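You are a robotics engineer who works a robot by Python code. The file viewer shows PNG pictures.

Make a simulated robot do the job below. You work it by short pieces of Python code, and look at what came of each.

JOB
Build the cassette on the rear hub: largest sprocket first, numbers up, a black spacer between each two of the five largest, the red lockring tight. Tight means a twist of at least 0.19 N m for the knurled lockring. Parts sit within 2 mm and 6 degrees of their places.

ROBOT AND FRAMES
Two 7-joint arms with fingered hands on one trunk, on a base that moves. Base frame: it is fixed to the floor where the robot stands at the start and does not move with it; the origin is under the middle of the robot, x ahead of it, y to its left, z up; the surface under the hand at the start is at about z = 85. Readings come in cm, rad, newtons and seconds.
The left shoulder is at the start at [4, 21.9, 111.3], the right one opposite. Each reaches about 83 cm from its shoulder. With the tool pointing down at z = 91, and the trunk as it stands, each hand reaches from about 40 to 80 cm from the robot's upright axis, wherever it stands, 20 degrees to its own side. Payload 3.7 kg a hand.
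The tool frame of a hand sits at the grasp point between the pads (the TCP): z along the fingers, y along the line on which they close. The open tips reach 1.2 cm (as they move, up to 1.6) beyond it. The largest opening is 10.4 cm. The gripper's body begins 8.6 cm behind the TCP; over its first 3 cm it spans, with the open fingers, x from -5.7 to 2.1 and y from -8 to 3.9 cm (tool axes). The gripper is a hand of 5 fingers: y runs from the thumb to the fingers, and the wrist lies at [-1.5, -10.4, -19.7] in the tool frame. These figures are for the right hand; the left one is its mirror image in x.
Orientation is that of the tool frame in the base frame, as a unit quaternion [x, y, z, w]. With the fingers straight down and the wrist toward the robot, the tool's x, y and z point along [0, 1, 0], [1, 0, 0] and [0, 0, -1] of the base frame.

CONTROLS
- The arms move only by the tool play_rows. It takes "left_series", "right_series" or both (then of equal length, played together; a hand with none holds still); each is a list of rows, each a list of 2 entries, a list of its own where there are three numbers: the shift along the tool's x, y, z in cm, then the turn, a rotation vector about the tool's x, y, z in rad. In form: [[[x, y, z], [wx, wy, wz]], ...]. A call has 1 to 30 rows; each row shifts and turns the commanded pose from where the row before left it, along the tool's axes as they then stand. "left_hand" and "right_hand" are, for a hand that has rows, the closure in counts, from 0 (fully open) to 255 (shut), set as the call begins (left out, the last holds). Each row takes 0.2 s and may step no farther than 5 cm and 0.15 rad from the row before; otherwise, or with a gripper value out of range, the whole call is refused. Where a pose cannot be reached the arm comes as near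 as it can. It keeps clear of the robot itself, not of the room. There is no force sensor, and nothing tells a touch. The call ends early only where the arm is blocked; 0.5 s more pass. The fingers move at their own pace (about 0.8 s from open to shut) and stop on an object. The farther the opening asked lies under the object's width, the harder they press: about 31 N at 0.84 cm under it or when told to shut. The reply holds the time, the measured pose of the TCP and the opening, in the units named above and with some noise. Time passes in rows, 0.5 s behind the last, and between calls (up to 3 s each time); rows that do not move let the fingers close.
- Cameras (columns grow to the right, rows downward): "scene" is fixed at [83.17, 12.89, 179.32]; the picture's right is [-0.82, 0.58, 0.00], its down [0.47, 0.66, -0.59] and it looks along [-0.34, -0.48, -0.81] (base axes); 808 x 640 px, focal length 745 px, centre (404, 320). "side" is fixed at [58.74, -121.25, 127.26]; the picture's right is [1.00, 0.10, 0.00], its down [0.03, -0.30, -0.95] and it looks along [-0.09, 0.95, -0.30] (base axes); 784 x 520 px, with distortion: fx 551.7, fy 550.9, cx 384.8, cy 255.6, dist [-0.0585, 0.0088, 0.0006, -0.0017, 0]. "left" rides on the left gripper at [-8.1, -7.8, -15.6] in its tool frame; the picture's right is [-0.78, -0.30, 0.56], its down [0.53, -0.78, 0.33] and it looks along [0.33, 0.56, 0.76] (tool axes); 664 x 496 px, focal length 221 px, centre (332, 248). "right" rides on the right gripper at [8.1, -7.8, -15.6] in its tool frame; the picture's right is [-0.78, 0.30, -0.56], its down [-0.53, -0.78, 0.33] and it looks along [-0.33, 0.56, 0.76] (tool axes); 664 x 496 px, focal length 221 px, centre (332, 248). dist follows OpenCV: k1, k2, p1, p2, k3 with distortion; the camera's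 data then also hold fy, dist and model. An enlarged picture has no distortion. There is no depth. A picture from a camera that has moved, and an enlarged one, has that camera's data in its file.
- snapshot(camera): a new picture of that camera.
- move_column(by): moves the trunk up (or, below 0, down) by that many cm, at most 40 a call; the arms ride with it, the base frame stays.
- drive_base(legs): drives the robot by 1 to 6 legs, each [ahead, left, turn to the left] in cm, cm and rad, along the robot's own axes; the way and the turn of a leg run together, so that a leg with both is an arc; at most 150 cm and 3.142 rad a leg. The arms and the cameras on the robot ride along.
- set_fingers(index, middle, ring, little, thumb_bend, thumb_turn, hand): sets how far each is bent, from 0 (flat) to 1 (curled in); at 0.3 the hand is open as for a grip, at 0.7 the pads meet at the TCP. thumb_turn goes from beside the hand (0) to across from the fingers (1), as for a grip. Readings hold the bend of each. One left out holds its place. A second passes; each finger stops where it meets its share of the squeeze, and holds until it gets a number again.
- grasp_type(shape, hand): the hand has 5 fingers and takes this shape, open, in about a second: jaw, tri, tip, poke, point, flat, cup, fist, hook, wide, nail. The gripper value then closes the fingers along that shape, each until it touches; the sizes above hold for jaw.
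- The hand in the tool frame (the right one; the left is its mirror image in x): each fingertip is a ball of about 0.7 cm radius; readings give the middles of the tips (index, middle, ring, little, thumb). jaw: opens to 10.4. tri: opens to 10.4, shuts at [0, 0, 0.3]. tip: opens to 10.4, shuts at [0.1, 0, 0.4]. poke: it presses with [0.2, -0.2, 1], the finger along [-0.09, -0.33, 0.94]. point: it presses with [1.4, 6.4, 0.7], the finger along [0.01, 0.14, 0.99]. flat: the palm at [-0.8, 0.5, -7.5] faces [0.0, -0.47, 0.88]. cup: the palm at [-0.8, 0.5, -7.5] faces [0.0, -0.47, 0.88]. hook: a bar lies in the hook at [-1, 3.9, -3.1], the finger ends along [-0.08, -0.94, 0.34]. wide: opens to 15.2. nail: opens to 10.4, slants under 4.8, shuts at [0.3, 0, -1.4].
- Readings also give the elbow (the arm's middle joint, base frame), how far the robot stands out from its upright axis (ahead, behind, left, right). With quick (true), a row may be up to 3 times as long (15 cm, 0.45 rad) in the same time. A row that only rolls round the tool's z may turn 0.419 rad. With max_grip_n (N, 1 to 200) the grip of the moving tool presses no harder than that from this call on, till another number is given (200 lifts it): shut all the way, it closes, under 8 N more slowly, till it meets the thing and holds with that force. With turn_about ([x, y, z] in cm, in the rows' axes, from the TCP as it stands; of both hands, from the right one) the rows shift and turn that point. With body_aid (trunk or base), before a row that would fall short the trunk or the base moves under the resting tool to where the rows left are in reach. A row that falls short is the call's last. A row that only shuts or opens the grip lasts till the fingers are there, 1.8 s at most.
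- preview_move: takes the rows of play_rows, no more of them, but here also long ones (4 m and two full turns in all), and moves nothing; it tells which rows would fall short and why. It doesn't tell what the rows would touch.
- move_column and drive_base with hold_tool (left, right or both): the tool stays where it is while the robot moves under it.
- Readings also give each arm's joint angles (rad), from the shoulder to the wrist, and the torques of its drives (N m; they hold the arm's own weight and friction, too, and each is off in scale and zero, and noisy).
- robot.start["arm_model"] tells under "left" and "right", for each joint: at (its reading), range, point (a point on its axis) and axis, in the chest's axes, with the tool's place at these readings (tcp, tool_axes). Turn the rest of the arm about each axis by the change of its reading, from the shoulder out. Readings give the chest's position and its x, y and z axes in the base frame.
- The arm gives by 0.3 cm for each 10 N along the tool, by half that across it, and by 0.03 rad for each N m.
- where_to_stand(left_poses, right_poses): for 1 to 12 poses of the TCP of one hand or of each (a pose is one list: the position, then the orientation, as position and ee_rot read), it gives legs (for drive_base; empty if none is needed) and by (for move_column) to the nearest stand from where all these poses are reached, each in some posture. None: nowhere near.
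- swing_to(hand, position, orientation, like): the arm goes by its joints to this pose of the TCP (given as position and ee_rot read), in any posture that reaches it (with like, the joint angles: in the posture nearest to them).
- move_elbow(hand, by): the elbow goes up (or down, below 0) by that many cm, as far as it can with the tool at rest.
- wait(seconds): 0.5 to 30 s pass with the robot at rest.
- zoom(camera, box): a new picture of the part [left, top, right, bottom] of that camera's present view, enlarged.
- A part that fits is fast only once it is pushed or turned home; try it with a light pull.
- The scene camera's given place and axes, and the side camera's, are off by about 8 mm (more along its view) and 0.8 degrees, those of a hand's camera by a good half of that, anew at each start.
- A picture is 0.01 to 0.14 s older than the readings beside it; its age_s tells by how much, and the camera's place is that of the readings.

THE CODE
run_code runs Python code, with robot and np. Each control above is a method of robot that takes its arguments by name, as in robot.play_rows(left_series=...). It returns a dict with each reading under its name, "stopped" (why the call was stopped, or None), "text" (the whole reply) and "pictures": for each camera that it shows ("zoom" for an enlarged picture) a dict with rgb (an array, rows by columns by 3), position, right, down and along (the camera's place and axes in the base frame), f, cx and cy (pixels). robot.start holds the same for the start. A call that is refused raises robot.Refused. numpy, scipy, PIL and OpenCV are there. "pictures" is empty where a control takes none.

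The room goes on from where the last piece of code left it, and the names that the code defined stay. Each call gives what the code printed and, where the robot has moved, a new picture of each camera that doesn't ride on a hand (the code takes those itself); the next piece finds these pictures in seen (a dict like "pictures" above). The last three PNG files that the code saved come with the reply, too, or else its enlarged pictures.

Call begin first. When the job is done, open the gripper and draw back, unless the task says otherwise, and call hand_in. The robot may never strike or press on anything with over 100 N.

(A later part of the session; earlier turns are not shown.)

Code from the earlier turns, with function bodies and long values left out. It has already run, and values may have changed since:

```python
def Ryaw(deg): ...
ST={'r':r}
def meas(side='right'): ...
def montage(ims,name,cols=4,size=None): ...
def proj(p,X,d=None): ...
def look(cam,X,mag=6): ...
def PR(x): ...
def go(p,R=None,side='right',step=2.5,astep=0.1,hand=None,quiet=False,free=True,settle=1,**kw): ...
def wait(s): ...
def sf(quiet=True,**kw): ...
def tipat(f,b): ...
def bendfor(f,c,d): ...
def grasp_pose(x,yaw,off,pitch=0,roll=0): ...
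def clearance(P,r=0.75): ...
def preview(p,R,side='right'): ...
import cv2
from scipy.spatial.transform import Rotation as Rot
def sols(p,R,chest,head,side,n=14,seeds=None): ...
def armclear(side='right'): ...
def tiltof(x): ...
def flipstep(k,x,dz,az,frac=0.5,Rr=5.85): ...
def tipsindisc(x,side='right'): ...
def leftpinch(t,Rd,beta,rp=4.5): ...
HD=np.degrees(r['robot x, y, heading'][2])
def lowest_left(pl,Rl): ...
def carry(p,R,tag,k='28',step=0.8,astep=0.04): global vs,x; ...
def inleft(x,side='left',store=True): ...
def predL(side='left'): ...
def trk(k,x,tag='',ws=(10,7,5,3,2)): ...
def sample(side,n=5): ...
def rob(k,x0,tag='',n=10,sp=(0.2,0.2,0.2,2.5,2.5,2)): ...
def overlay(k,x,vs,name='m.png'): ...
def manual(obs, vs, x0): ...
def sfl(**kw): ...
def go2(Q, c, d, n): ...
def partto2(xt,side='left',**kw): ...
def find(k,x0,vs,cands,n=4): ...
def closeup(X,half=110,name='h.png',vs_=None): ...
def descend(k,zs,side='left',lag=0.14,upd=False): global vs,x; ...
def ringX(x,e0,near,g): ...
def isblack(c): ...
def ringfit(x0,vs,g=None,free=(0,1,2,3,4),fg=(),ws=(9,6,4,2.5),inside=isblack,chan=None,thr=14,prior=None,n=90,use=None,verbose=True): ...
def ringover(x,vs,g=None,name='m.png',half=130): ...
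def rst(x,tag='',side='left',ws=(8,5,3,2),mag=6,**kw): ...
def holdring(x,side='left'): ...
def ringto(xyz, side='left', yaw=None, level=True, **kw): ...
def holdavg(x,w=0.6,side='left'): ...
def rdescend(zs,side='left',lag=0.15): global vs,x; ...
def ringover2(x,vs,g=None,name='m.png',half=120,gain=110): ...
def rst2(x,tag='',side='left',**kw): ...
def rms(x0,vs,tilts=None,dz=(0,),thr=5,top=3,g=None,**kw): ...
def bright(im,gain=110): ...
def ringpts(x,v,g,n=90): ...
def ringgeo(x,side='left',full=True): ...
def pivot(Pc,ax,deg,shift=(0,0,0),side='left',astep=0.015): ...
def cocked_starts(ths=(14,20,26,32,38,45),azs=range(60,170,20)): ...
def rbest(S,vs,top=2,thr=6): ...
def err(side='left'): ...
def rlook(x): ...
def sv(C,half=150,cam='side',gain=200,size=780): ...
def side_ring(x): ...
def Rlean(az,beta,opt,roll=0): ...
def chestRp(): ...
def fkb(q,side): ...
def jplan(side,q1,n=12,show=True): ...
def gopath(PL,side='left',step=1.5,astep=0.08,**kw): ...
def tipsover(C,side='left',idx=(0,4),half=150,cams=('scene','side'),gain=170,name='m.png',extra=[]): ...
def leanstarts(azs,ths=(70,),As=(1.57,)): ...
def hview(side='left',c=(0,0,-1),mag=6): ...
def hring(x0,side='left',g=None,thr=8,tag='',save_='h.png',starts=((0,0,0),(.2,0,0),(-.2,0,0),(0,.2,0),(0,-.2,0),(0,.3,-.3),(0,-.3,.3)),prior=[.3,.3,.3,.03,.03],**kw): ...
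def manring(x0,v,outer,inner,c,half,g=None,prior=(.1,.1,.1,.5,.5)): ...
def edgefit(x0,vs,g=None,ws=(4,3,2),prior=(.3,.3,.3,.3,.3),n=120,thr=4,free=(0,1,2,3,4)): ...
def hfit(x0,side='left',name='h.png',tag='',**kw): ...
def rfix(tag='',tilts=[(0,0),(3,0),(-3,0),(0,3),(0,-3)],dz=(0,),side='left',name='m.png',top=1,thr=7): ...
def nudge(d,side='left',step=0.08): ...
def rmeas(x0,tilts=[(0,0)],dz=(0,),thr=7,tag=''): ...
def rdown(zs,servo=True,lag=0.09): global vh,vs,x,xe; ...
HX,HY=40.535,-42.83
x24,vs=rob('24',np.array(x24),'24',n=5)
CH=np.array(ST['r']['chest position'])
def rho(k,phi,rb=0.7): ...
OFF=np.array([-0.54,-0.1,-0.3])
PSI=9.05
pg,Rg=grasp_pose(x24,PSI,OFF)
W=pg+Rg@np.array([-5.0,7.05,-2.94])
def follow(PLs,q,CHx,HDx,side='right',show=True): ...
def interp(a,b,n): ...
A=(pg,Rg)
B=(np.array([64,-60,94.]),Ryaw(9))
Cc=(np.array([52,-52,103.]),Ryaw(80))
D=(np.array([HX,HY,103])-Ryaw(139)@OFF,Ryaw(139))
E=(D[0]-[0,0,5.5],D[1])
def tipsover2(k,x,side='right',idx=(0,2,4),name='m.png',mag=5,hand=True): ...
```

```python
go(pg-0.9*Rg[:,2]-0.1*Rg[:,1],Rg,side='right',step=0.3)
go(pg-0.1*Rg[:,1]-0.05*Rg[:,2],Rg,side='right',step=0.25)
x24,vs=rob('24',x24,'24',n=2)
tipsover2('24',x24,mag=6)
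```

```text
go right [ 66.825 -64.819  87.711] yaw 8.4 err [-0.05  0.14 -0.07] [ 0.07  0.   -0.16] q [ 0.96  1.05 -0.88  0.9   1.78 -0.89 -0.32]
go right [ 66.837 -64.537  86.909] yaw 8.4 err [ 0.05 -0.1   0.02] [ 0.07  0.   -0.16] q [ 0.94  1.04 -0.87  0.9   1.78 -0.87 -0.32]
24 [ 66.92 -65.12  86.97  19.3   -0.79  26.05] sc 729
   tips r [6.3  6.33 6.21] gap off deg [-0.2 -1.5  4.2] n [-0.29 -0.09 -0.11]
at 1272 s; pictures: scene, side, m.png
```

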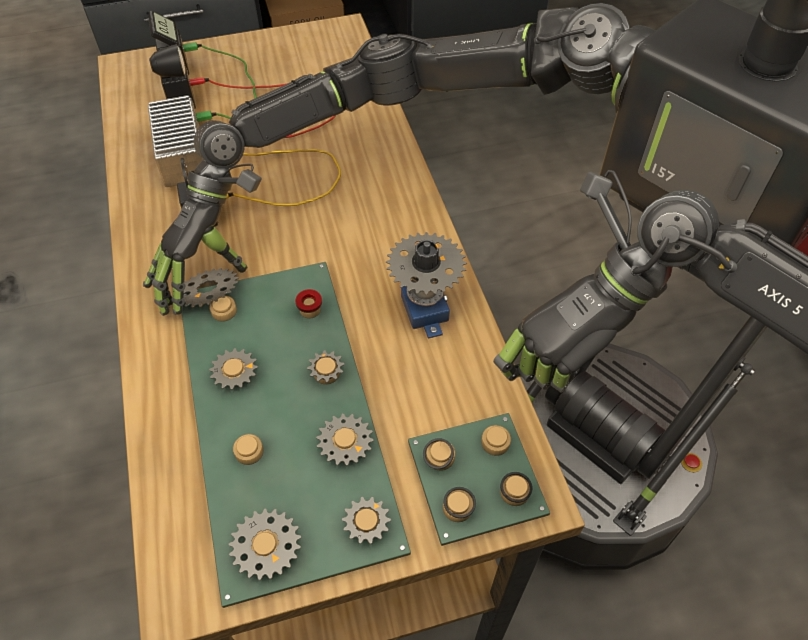

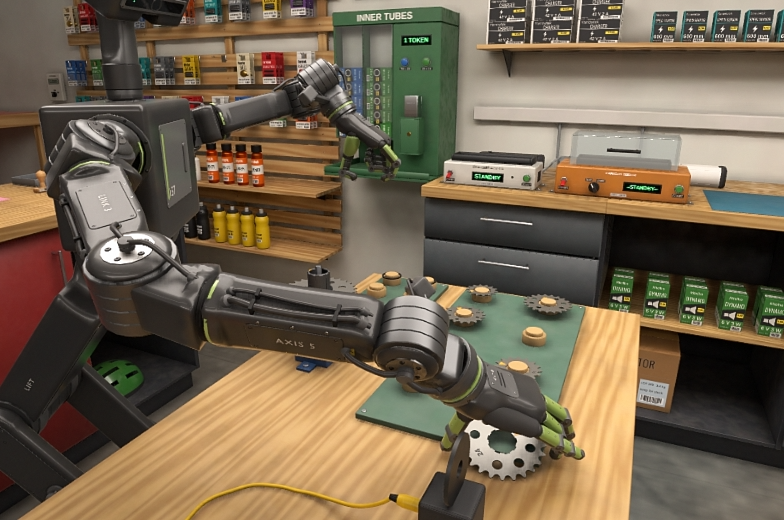

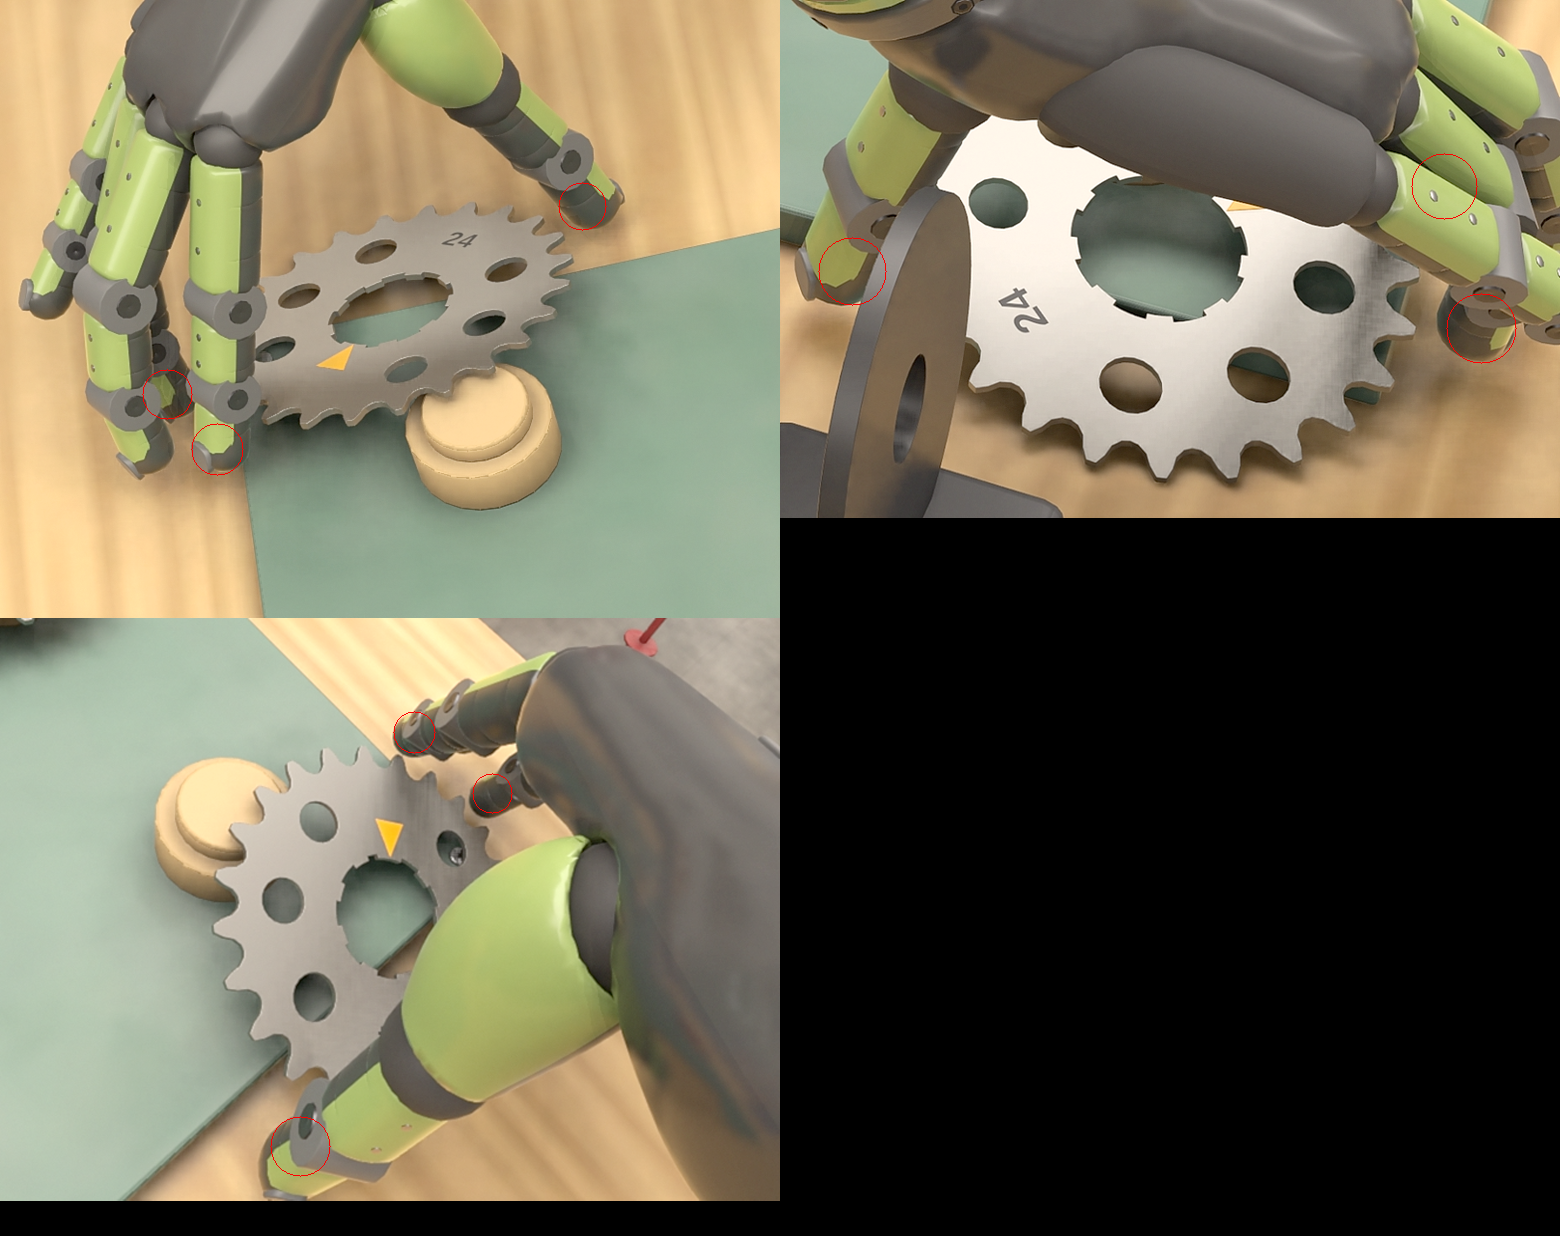

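```python
nudge(0.15*Rg[:,2]+0.08*Rg[:,0],side='right')
def tipsd(k,x,side='right',idx=(0,2,4)):
    p,R=meas(side); T=p+np.array(ST['r'][side+'_fingertips'])[list(idx)]@R.T; t,Rd=PR(x); D=(T-t)@Rd; a=np.degrees(np.arctan2(D[:,1],D[:,0])); r=np.hypot(D[:,0],D[:,1])
    print('   tips r',np.round(r,2),'gap',np.round(r-[rho(k,a_) for a_ in a],2),'off deg',np.round(a%(360/int(k))-180/int(k),1),'n',np.round(D[:,2]+0.09,2),np.array(ST['r'][side+'_fingertips'])[list(idx)].tolist())
sf(index=0.325,ring=0.345,thumb_bend=0.305,thumb_turn=1.0)
x24,vs=rob('24',x24,'24',n=2); tipsd('24',x24)
tipsover2('24',x24,mag=6)
```

```text
24 [ 66.8  -65.23  86.95  19.08  -0.39  26.63] sc 728
   tips r [6.   6.08 5.68] gap [0.35 0.51 0.02] off deg [ 2.  -1.1 -2.1] n [-0.52 -0.33 -0.5 ] [[0.62, 5.68, 0.31], [-2.82, 5.5, 0.1], [0.04, -5.82, 0.18]]
   tips r [6.   6.08 5.68] gap off deg [ 2.  -1.1 -2.1] n [-0.52 -0.33 -0.5 ]
at 1274 s; pictures: scene, side, m.png
```

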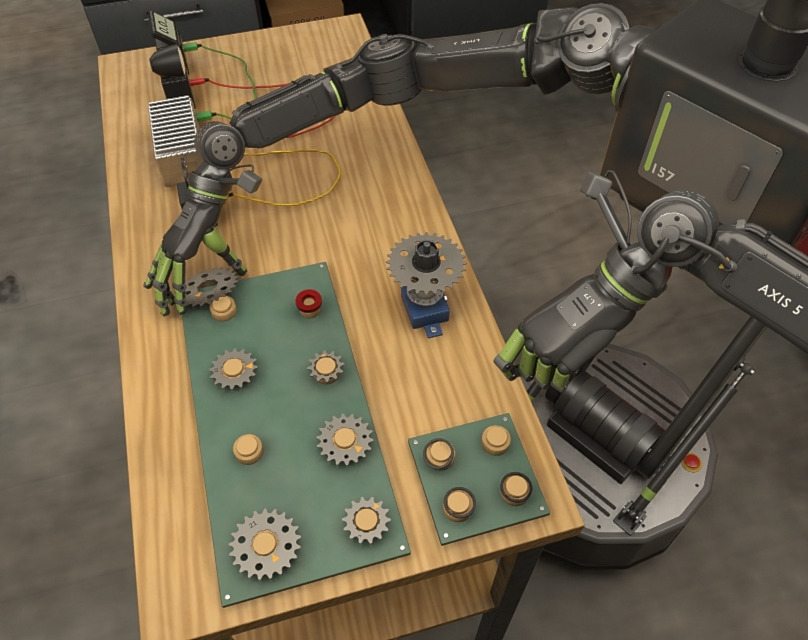

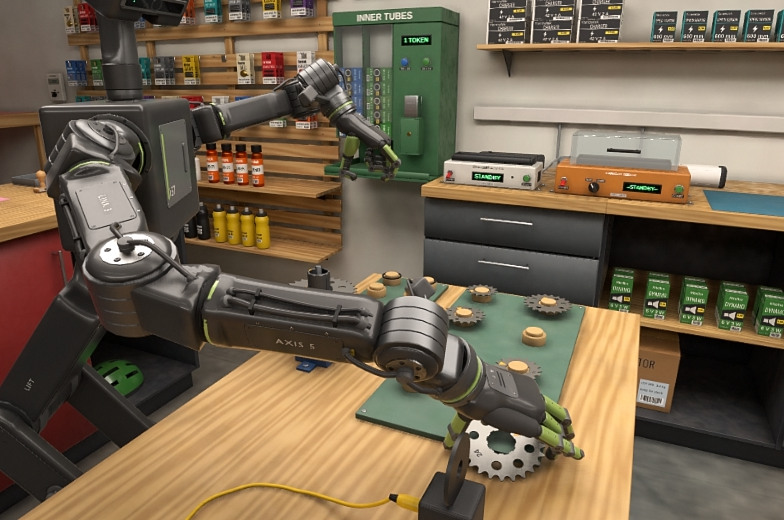

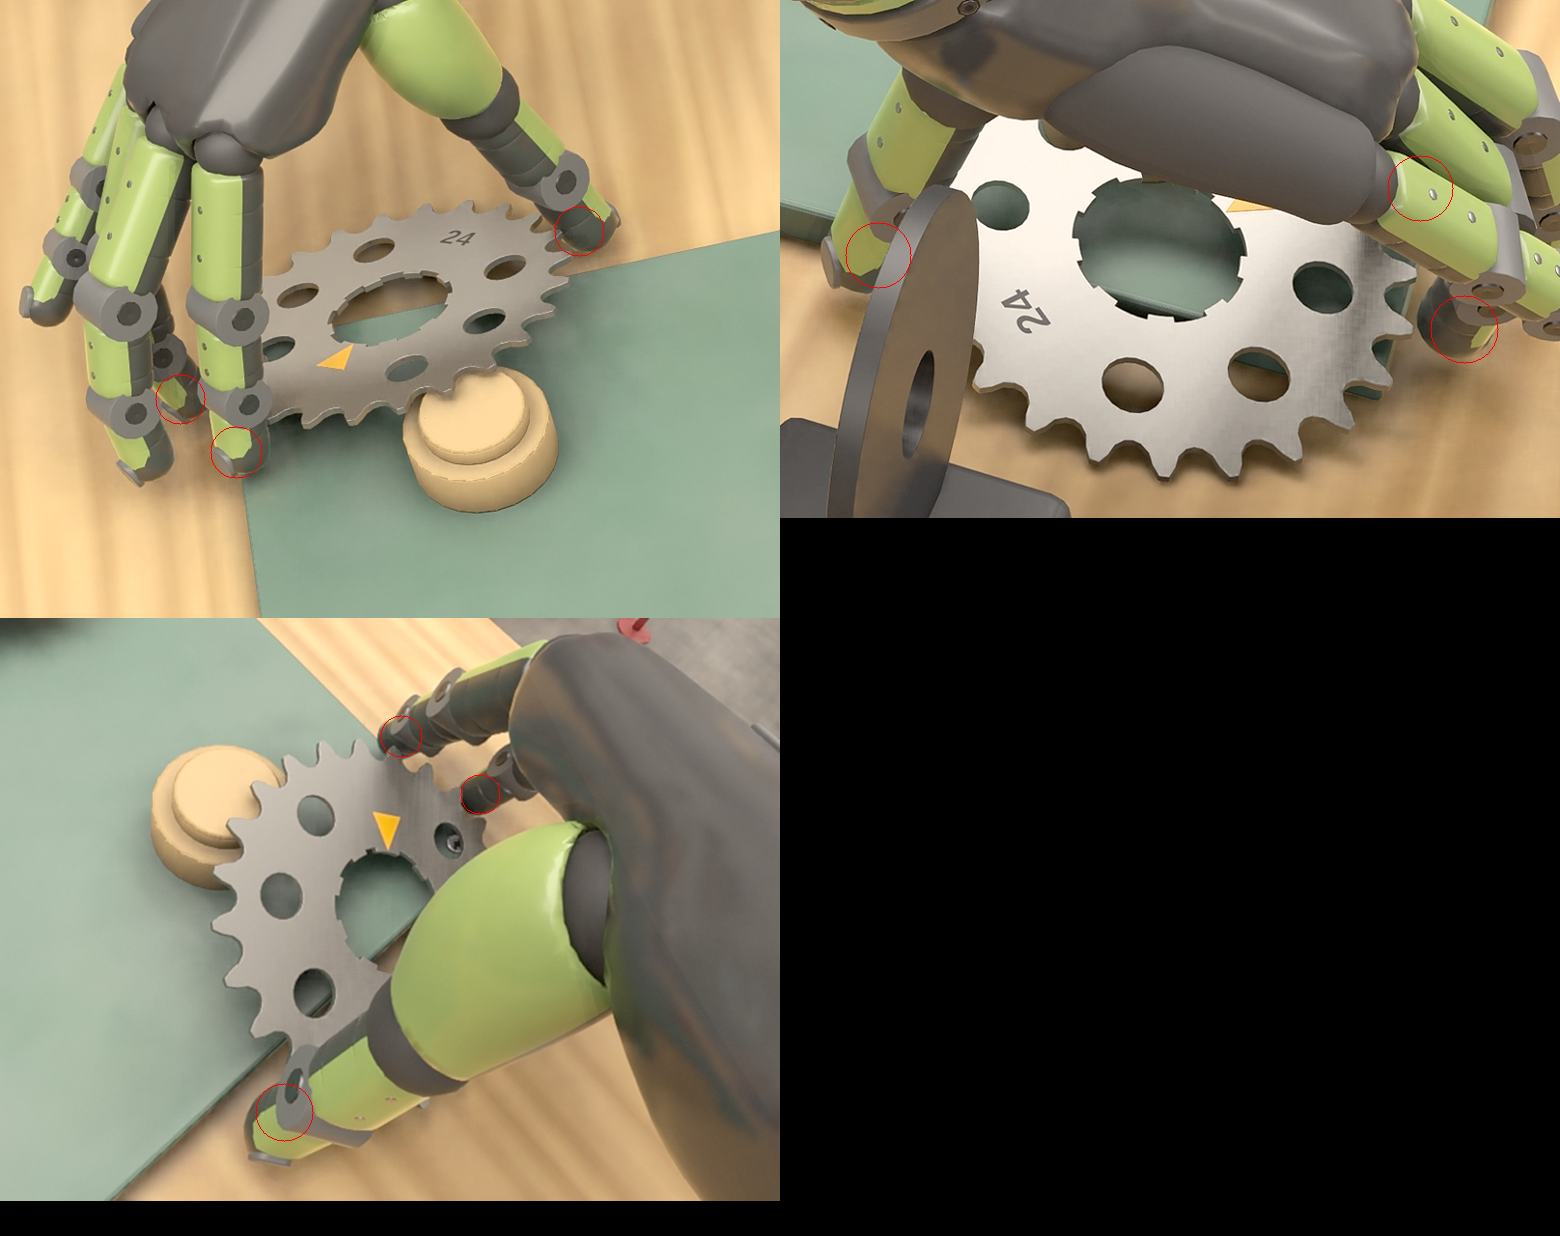

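```python
for kw in (dict(ring=0.36,thumb_bend=0.318),dict(ring=0.37,thumb_bend=0.327)):
    sf(**kw); x24,vs=rob('24',x24,str(kw),n=2); tipsd('24',x24); err('right')
tipsover2('24',x24,mag=6)
```

```text
{'ring': 0.36, 'thumb_bend': 0.318} [ 66.76 -65.26  86.94  19.01  -0.77  26.42] sc 730
   tips r [6.04 5.76 5.64] gap [ 0.37  0.04 -0.02] off deg [ 2.2 -3.1 -2.2] n [-0.57 -0.23 -0.47] [[0.62, 5.68, 0.31], [-2.92, 5.08, -0.05], [0.04, -5.82, 0.18]]
   err [ 0.04 -0.05  0.02] [ 0.05  0.   -0.11] [[0.62, 5.68, 0.31], [-1.18, 7.67, 0.17], [0.04, -5.82, 0.18]]
{'ring': 0.37, 'thumb_bend': 0.327} [ 66.87 -65.31  86.96  18.75  -4.41  25.79] sc 710
   tips r [5.89 5.52 5.65] gap [ 0.17 -0.05 -0.05] off deg [ 3.1 -1.2 -2.8] n [-0.83 -0.53 -0.21] [[0.62, 5.71, 0.27], [-2.7, 5.1, -0.07], [0.06, -5.65, 0.3]]
   err [-0.   -0.09  0.07] [ 0.21  0.01 -0.11] [[0.62, 5.71, 0.27], [-1.18, 7.67, 0.17], [0.06, -5.65, 0.3]]
   tips r [5.89 5.52 5.65] gap off deg [ 3.1 -1.2 -2.8] n [-0.83 -0.53 -0.21]
at 1276 s; pictures: scene, side, m.png
```

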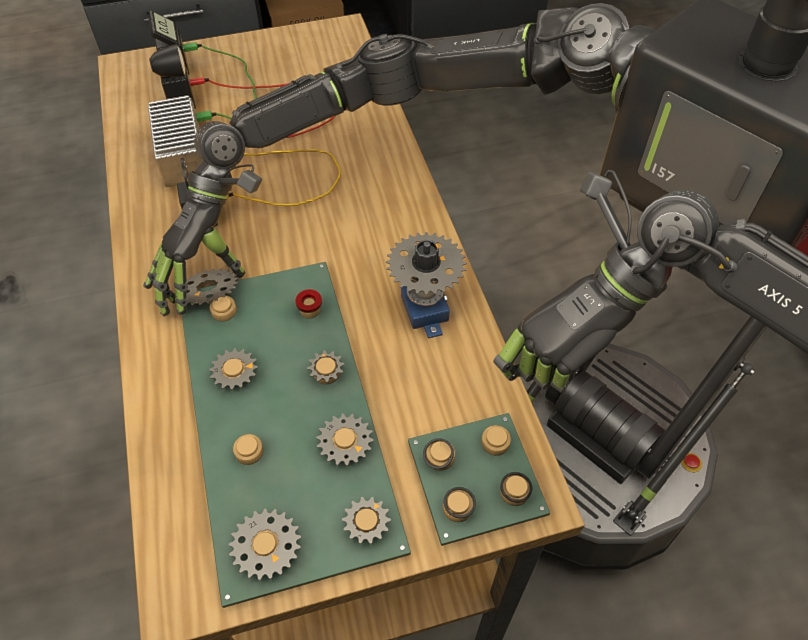

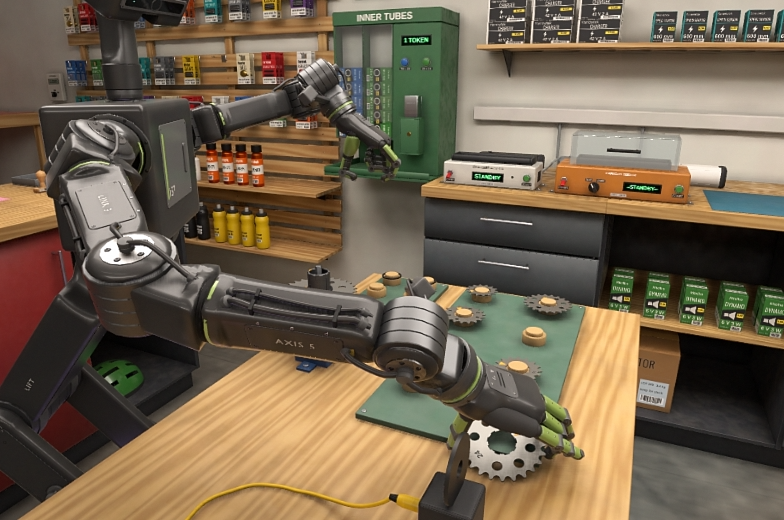

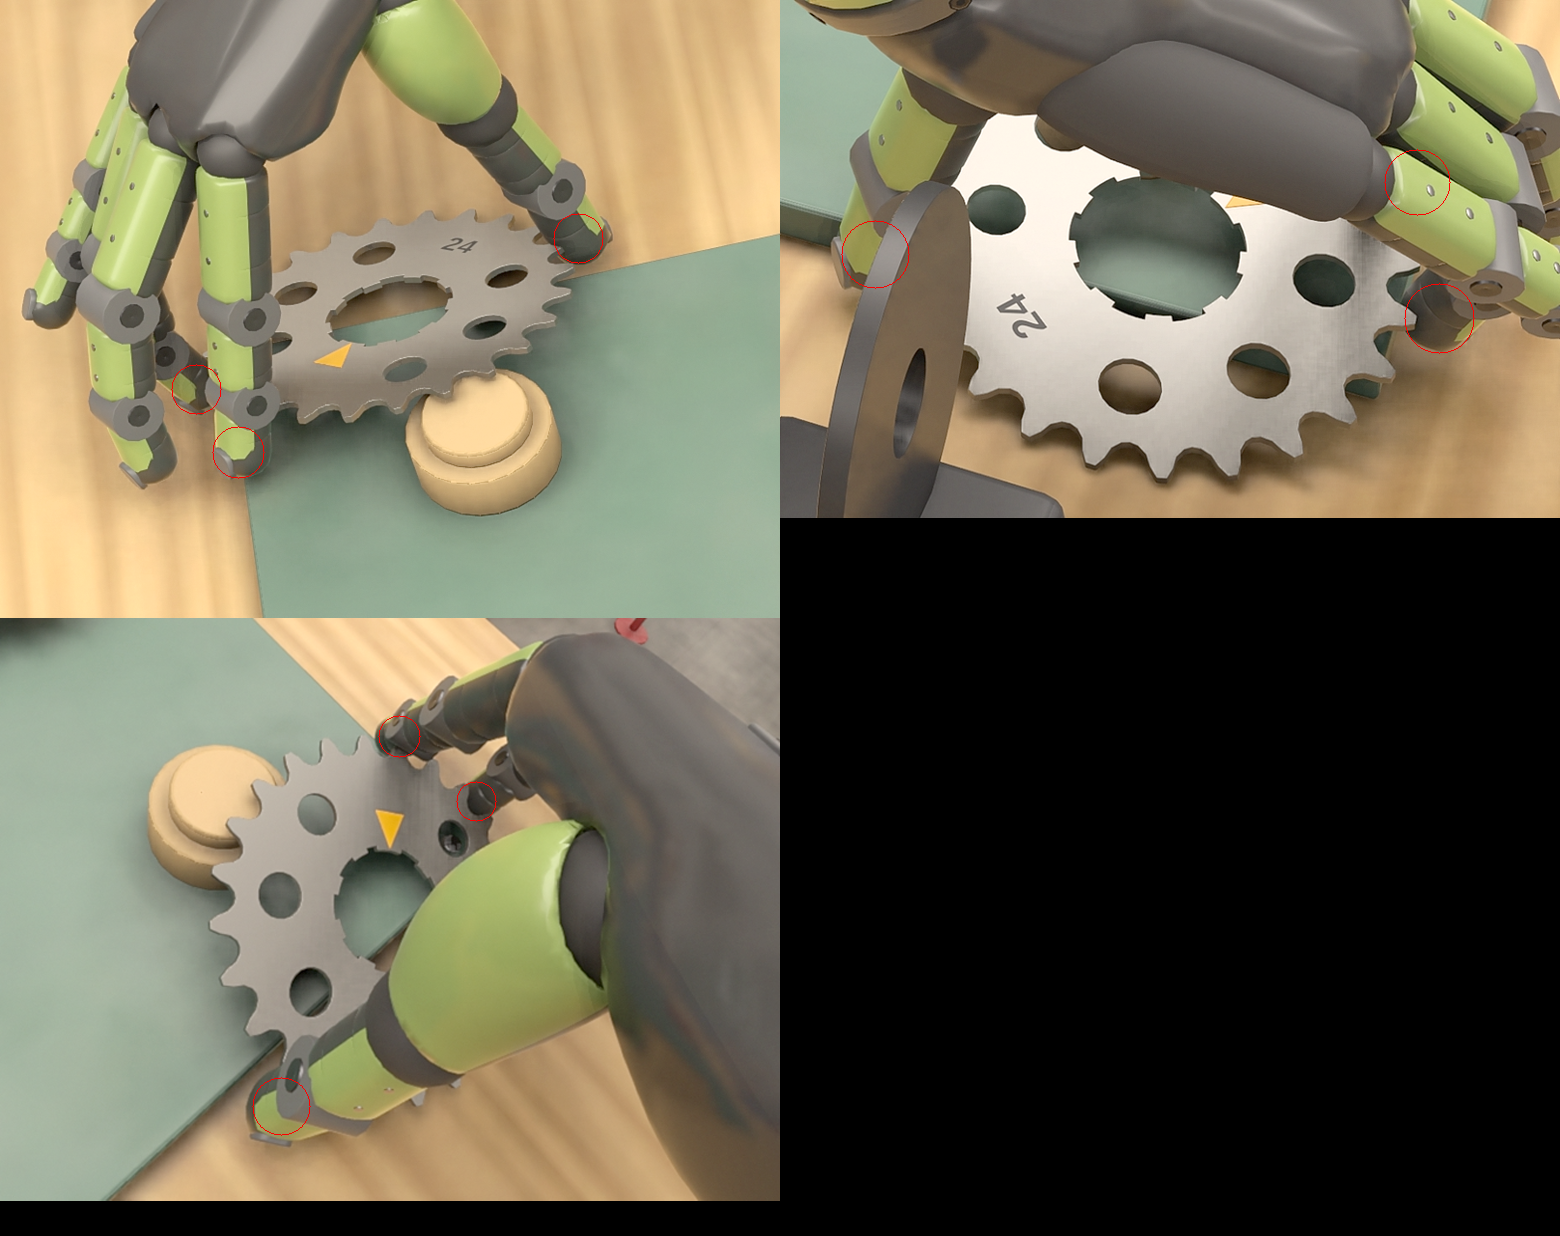

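```python
sf(index=0.337); x24,vs=rob('24',x24,'idx',n=2); tipsd('24',x24)
wait(1.5); x24,vs=rob('24',x24,'wait',n=2); tipsd('24',x24)
nudge([0,0,0.3],side='right',step=0.1); xp=x24.copy(); xp[2]+=0.2
x24,vs=rob('24',xp,'lift',n=3); tipsd('24',x24); err('right')
tipsover2('24',x24,mag=6)
```

```text
idx [ 66.81 -65.45  86.92  18.5   -2.91  26.62] sc 734
   tips r [5.79 5.67 5.63] gap [ 0.03  0.16 -0.1 ] off deg [ 3.8  0.5 -3.1] n [-0.9  -0.41 -0.36] [[0.6, 5.44, 0.45], [-2.67, 5.18, -0.1], [-0.1, -5.76, 0.26]]
wait [ 67.   -65.31  86.96  18.85  -3.73  22.31] sc 727
   tips r [6.36 5.42 5.64] gap [ 0.53 -0.18 -0.09] off deg [-6.8  1.5 -3.3] n [-0.78 -0.62 -0.43] [[0.74, 6.32, 0.11], [-2.9, 5.18, -0.06], [0.3, -5.36, 0.3]]
lift [ 67.02 -65.27  87.15  16.58  -3.45  22.39] sc 758
   tips r [6.55 5.61 5.48] gap [ 0.72  0.12 -0.16] off deg [ 6.1  0.3 -1.9] n [-0.52 -0.53 -0.33] [[0.73, 6.42, 0.08], [-2.9, 5.18, -0.06], [0.3, -5.36, 0.3]]
   err [ 0.07 -0.09 -0.09] [ 0.05  0.   -0.11] [[0.73, 6.42, 0.08], [-1.18, 7.67, 0.17], [0.3, -5.36, 0.3]]
   tips r [6.55 5.61 5.48] gap off deg [ 6.1  0.3 -1.9] n [-0.52 -0.53 -0.33]
at 1280 s; pictures: scene, side, m.png
```

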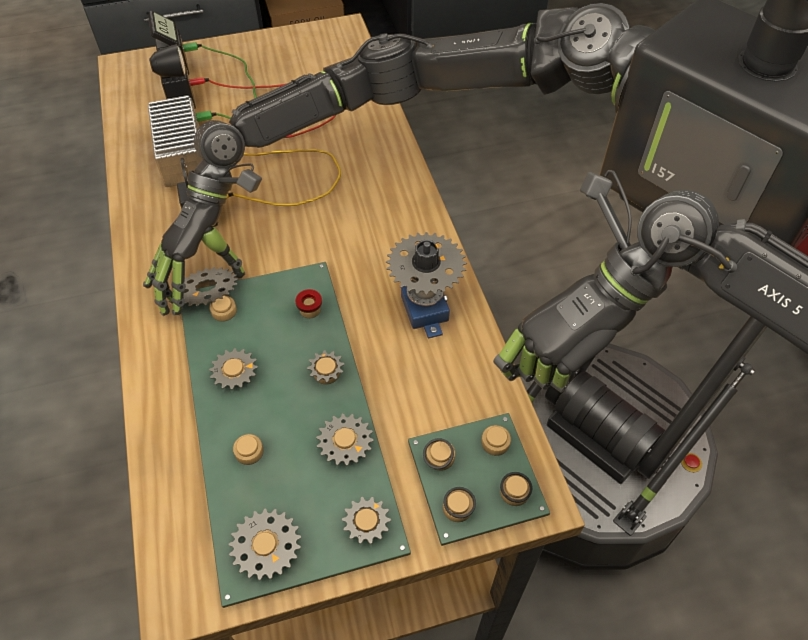

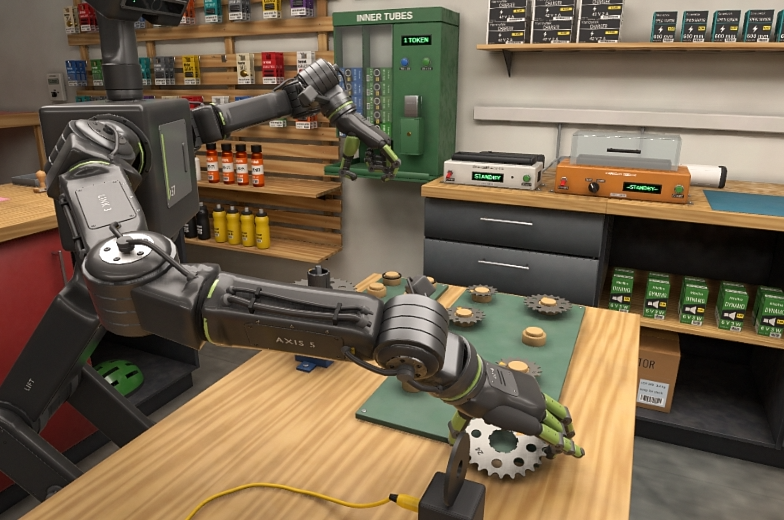

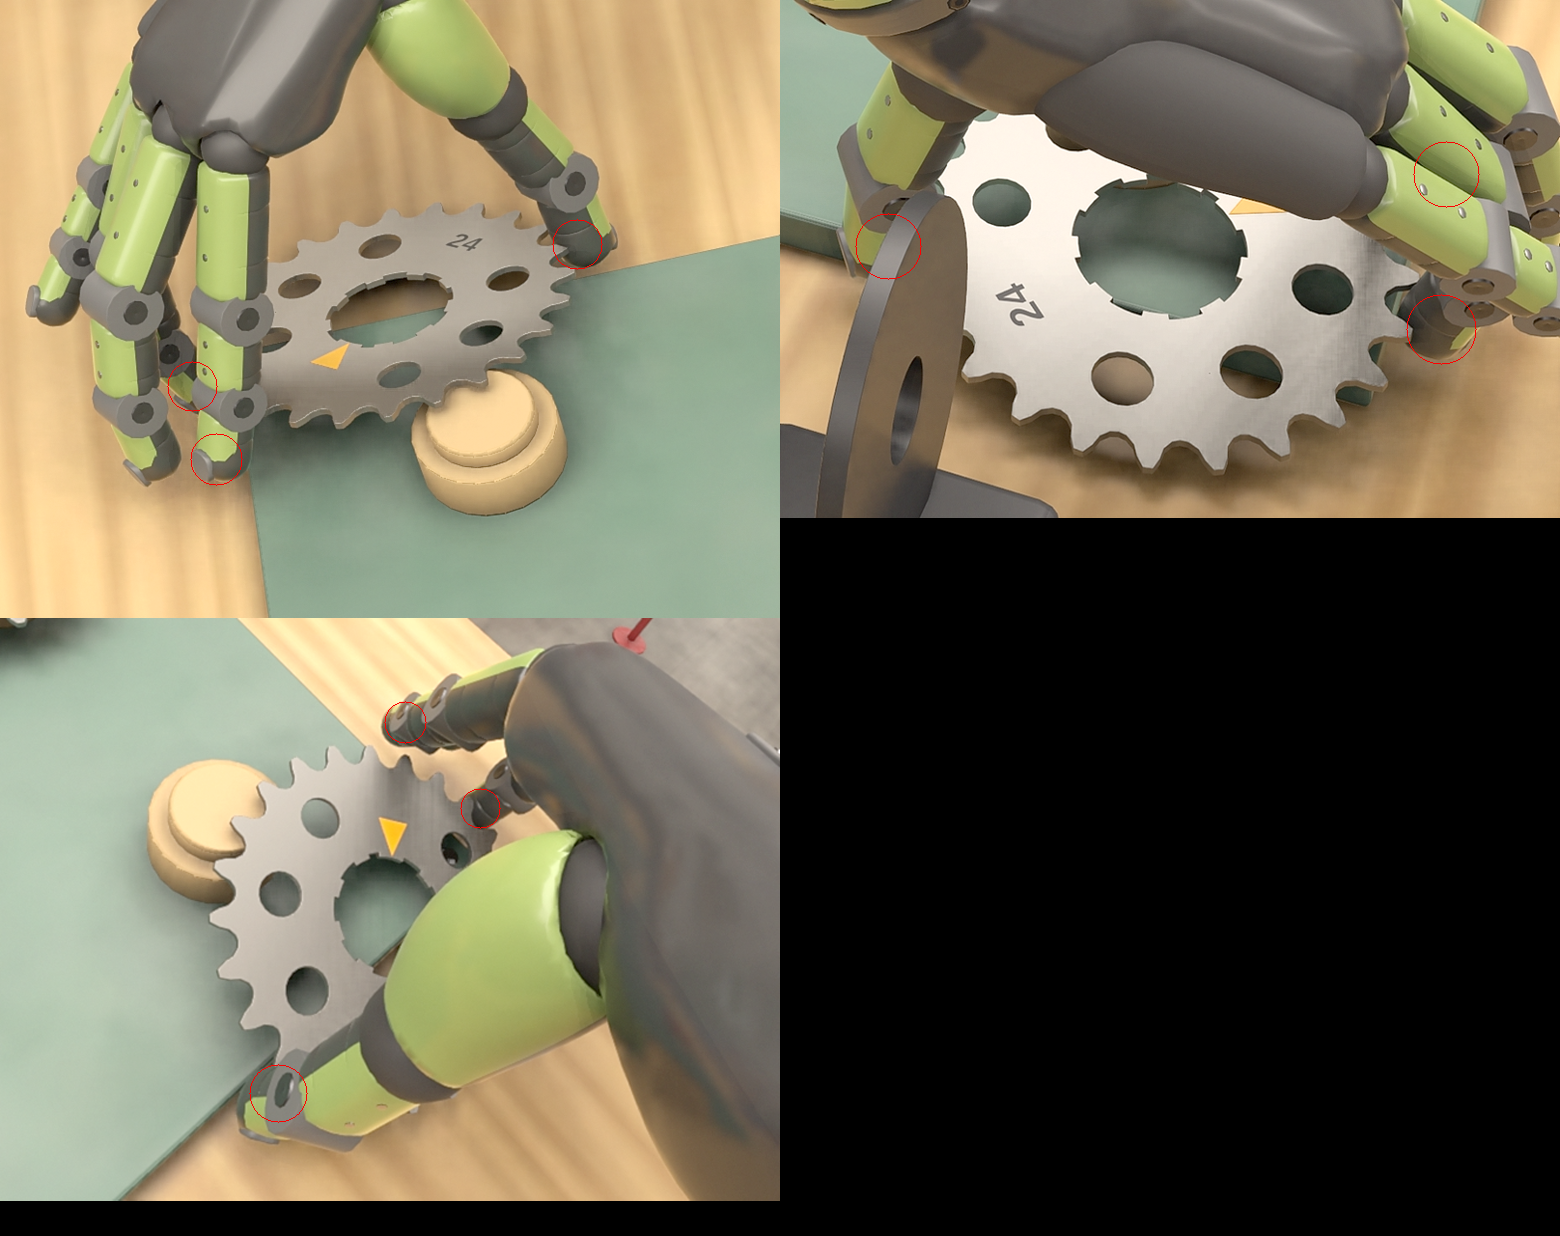

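```python
for i in range(4):
    wait(0.7); r=ST['r']; print(np.array(r['right_fingertips'])[[0,2,4]].tolist(),r['right_bend'])
x24,vs=rob('24',x24,'wait',n=2); tipsd('24',x24)
p,R=meas('right'); W=p+np.array(ST['r']['right_fingertips'])@R.T; print([round(clearance(w),2) for w in W])
print(ST['r']['text'][:1500])
overlay('24',x24,vs)
```

```text
[[0.73, 6.42, 0.08], [-2.9, 5.18, -0.06], [0.3, -5.36, 0.3]] [0.26, 0.2, 0.36, 0.06, 0.34, 0.96]
[[0.73, 6.42, 0.08], [-2.9, 5.18, -0.06], [0.3, -5.36, 0.3]] [0.26, 0.2, 0.36, 0.06, 0.34, 0.96]
[[0.73, 6.42, 0.08], [-2.9, 5.18, -0.06], [0.3, -5.36, 0.3]] [0.26, 0.2, 0.36, 0.06, 0.34, 0.96]
[[0.73, 6.42, 0.08], [-2.9, 5.18, -0.06], [0.3, -5.36, 0.3]] [0.26, 0.2, 0.36, 0.06, 0.34, 0.96]
wait [ 67.01 -65.28  87.14  16.62  -3.46  22.38] sc 759
   tips r [6.55 5.61 5.48] gap [ 0.73  0.12 -0.16] off deg [ 6.   0.3 -1.8] n [-0.52 -0.54 -0.34] [[0.73, 6.42, 0.08], [-2.9, 5.18, -0.06], [0.3, -5.36, 0.3]]
[np.float64(0.94), np.float64(1.16), np.float64(0.54), np.float64(2.98), np.float64(0.33)]
clock: 1282.7
left_position: [44.96, -14.76, 107.85]
left_ee_rot: [0.765, 0.644, -0.001, 0.001]
left_width: 4.74
left_shape: nail
left_bend: [0.6, 0.92, 0.95, 0.96, 0.39, 1.0]
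left_fingertips: [[-0.13, 3.09, -1.35], [0.88, -0.28, -4.62], [2.48, -0.79, -5.65], [3.59, -0.77, -6.24], [-0.08, -3.07, -1.42]]
left_joint angles: [1.801, 0.55, -1.457, 1.99, 1.264, -1.412, 1.133]
left_joint torques: [13.73, 0.38, 5.82, -0.96, -0.7, 0.41, -0.04]
left_elbow: [25.1, 16.23, 123.26]
right_position: [66.91, -64.54, 87.0]
right_ee_rot: [0.641, 0.749, 0.133, -0.104]
right_width: 10.31
right_shape: fingers
right_bend: [0.26, 0.2, 0.36, 0.06, 0.34, 0.96]
right_fingertips: [[0.73, 6.42, 0.08], [-1.18, 7.67, 0.17], [-2.9, 5.18, -0.06], [-5.06, 7.17, -3.14], [0.3, -5.36, 0.3]]
right_joint angles: [0.942, 1.044, -0.874, 0.909, 1.778, -0.873, -0.312]
right_joint torques: [12.88, 7.07, 5.6, 2.27, 0.53, 0.65, 0.03]
right_elbow: [27.23, -70.47, 107.63]
trunk travel left (down, up): [-40.5, 6.7]
robot x, y, heading: [0.73, -25.59, 0.177]
stands out: [67.3, 34.0, 42.9, 62.9]
chest position: [0.62, -25.91, 116.71]
chest axes: [[0.9849, 0.1734, -0.0024], [-0.1734, 0.9849, 0.0018], [0.0027, -0.0013, 1.0]]
at 1283 s; pictures: scene, side, m.png
```

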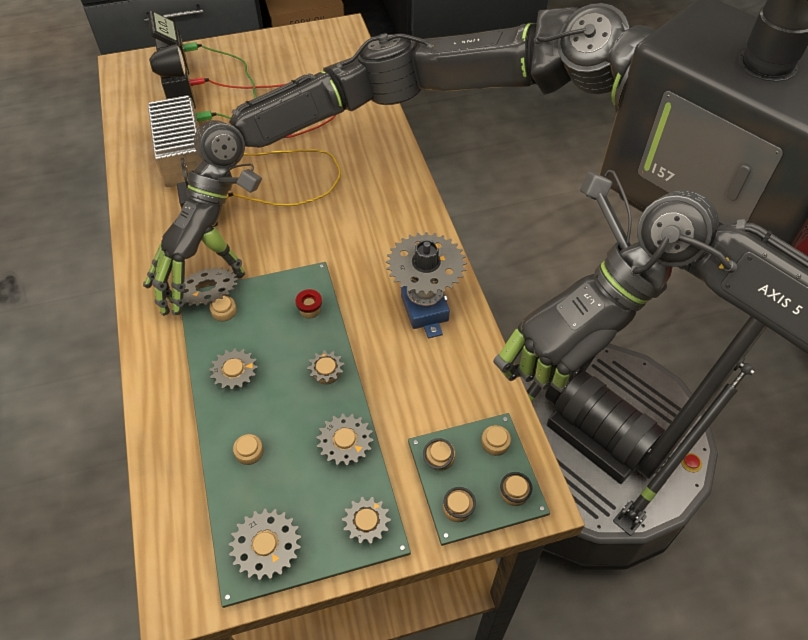

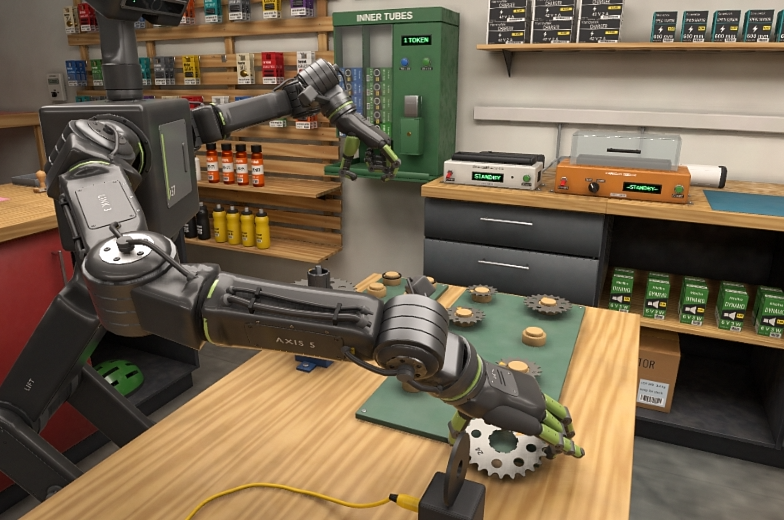

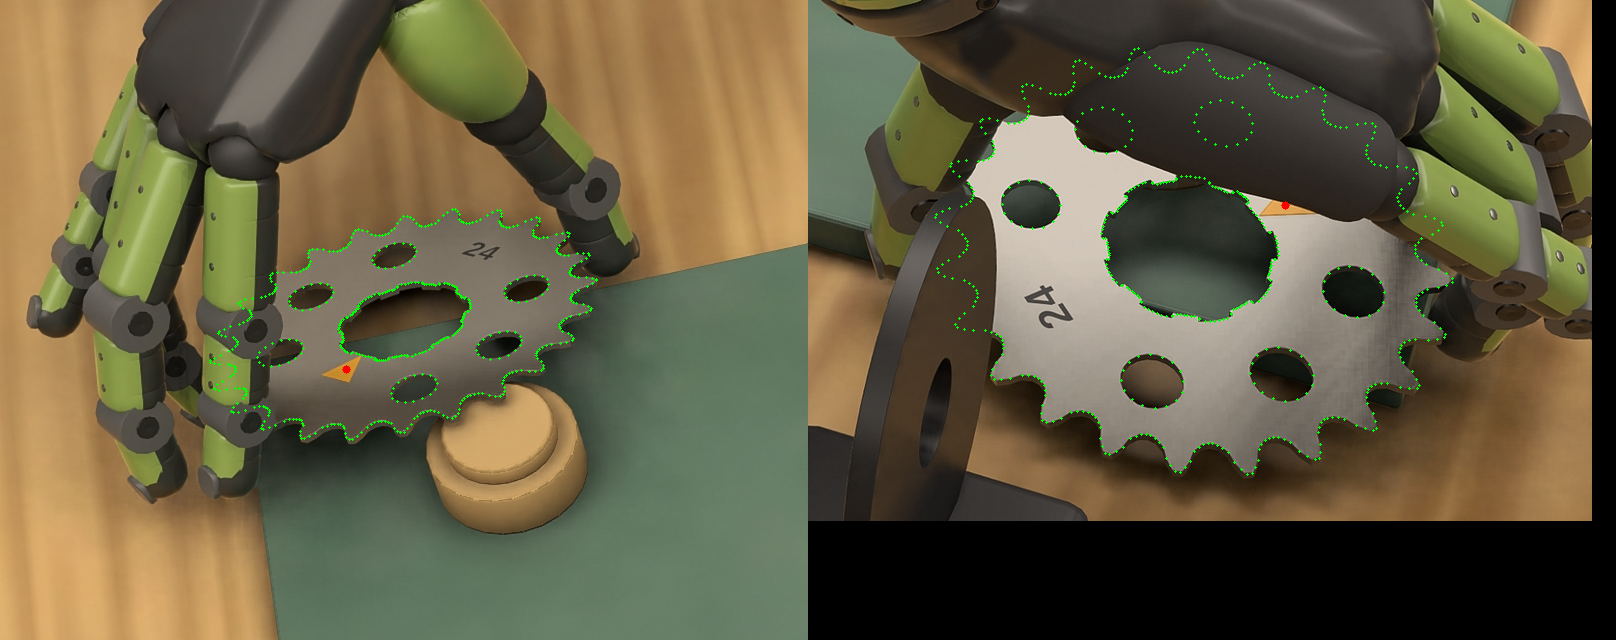

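```python
for b in (0.283,0.293,0.301):
    sf(index=b); x24,vs=rob('24',x24,'idx %.3f'%b,n=2); tipsd('24',x24)
wait(1.5); x24,vs=rob('24',x24,'wait',n=2); tipsd('24',x24)
tipsover2('24',x24,mag=6)
```

```text
idx 0.283 [ 66.83 -65.4   87.22  16.68 -15.17  23.16] sc 706
   tips r [6.19 5.88 5.24] gap [ 0.4   0.38 -0.59] off deg [ 4.7 -0.3 -7. ] n [-1.86 -1.87  0.58] [[0.6, 6.14, 0.17], [-3.0, 5.6, 0.03], [0.36, -5.24, 0.39]]
idx 0.293 [ 66.56 -65.45  87.19  15.96 -15.27  23.95] sc 726
   tips r [6.44 5.52 5.05] gap [ 0.67 -0.03 -0.78] off deg [ 3.9  0.9 -7.2] n [-1.85 -1.76  0.56] [[0.6, 6.14, 0.17], [-2.75, 5.08, 0.02], [0.21, -5.3, 0.43]]
idx 0.301 [ 66.56 -65.45  87.19  15.96 -15.26  23.95] sc 723
   tips r [6.02 5.51 5.06] gap [ 0.21 -0.04 -0.77] off deg [ 5.4  0.9 -7.3] n [-1.92 -1.76  0.56] [[0.63, 5.73, 0.34], [-2.75, 5.08, 0.02], [0.21, -5.3, 0.43]]
wait [ 66.56 -65.45  87.19  15.96 -15.25  23.95] sc 728
   tips r [6.02 5.51 5.06] gap [ 0.21 -0.04 -0.77] off deg [ 5.4  0.9 -7.3] n [-1.91 -1.76  0.56] [[0.63, 5.73, 0.34], [-2.75, 5.08, 0.02], [0.21, -5.3, 0.43]]
   tips r [6.02 5.51 5.06] gap off deg [ 5.4  0.9 -7.3] n [-1.91 -1.76  0.56]
at 1288 s; pictures: scene, side, m.png
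```

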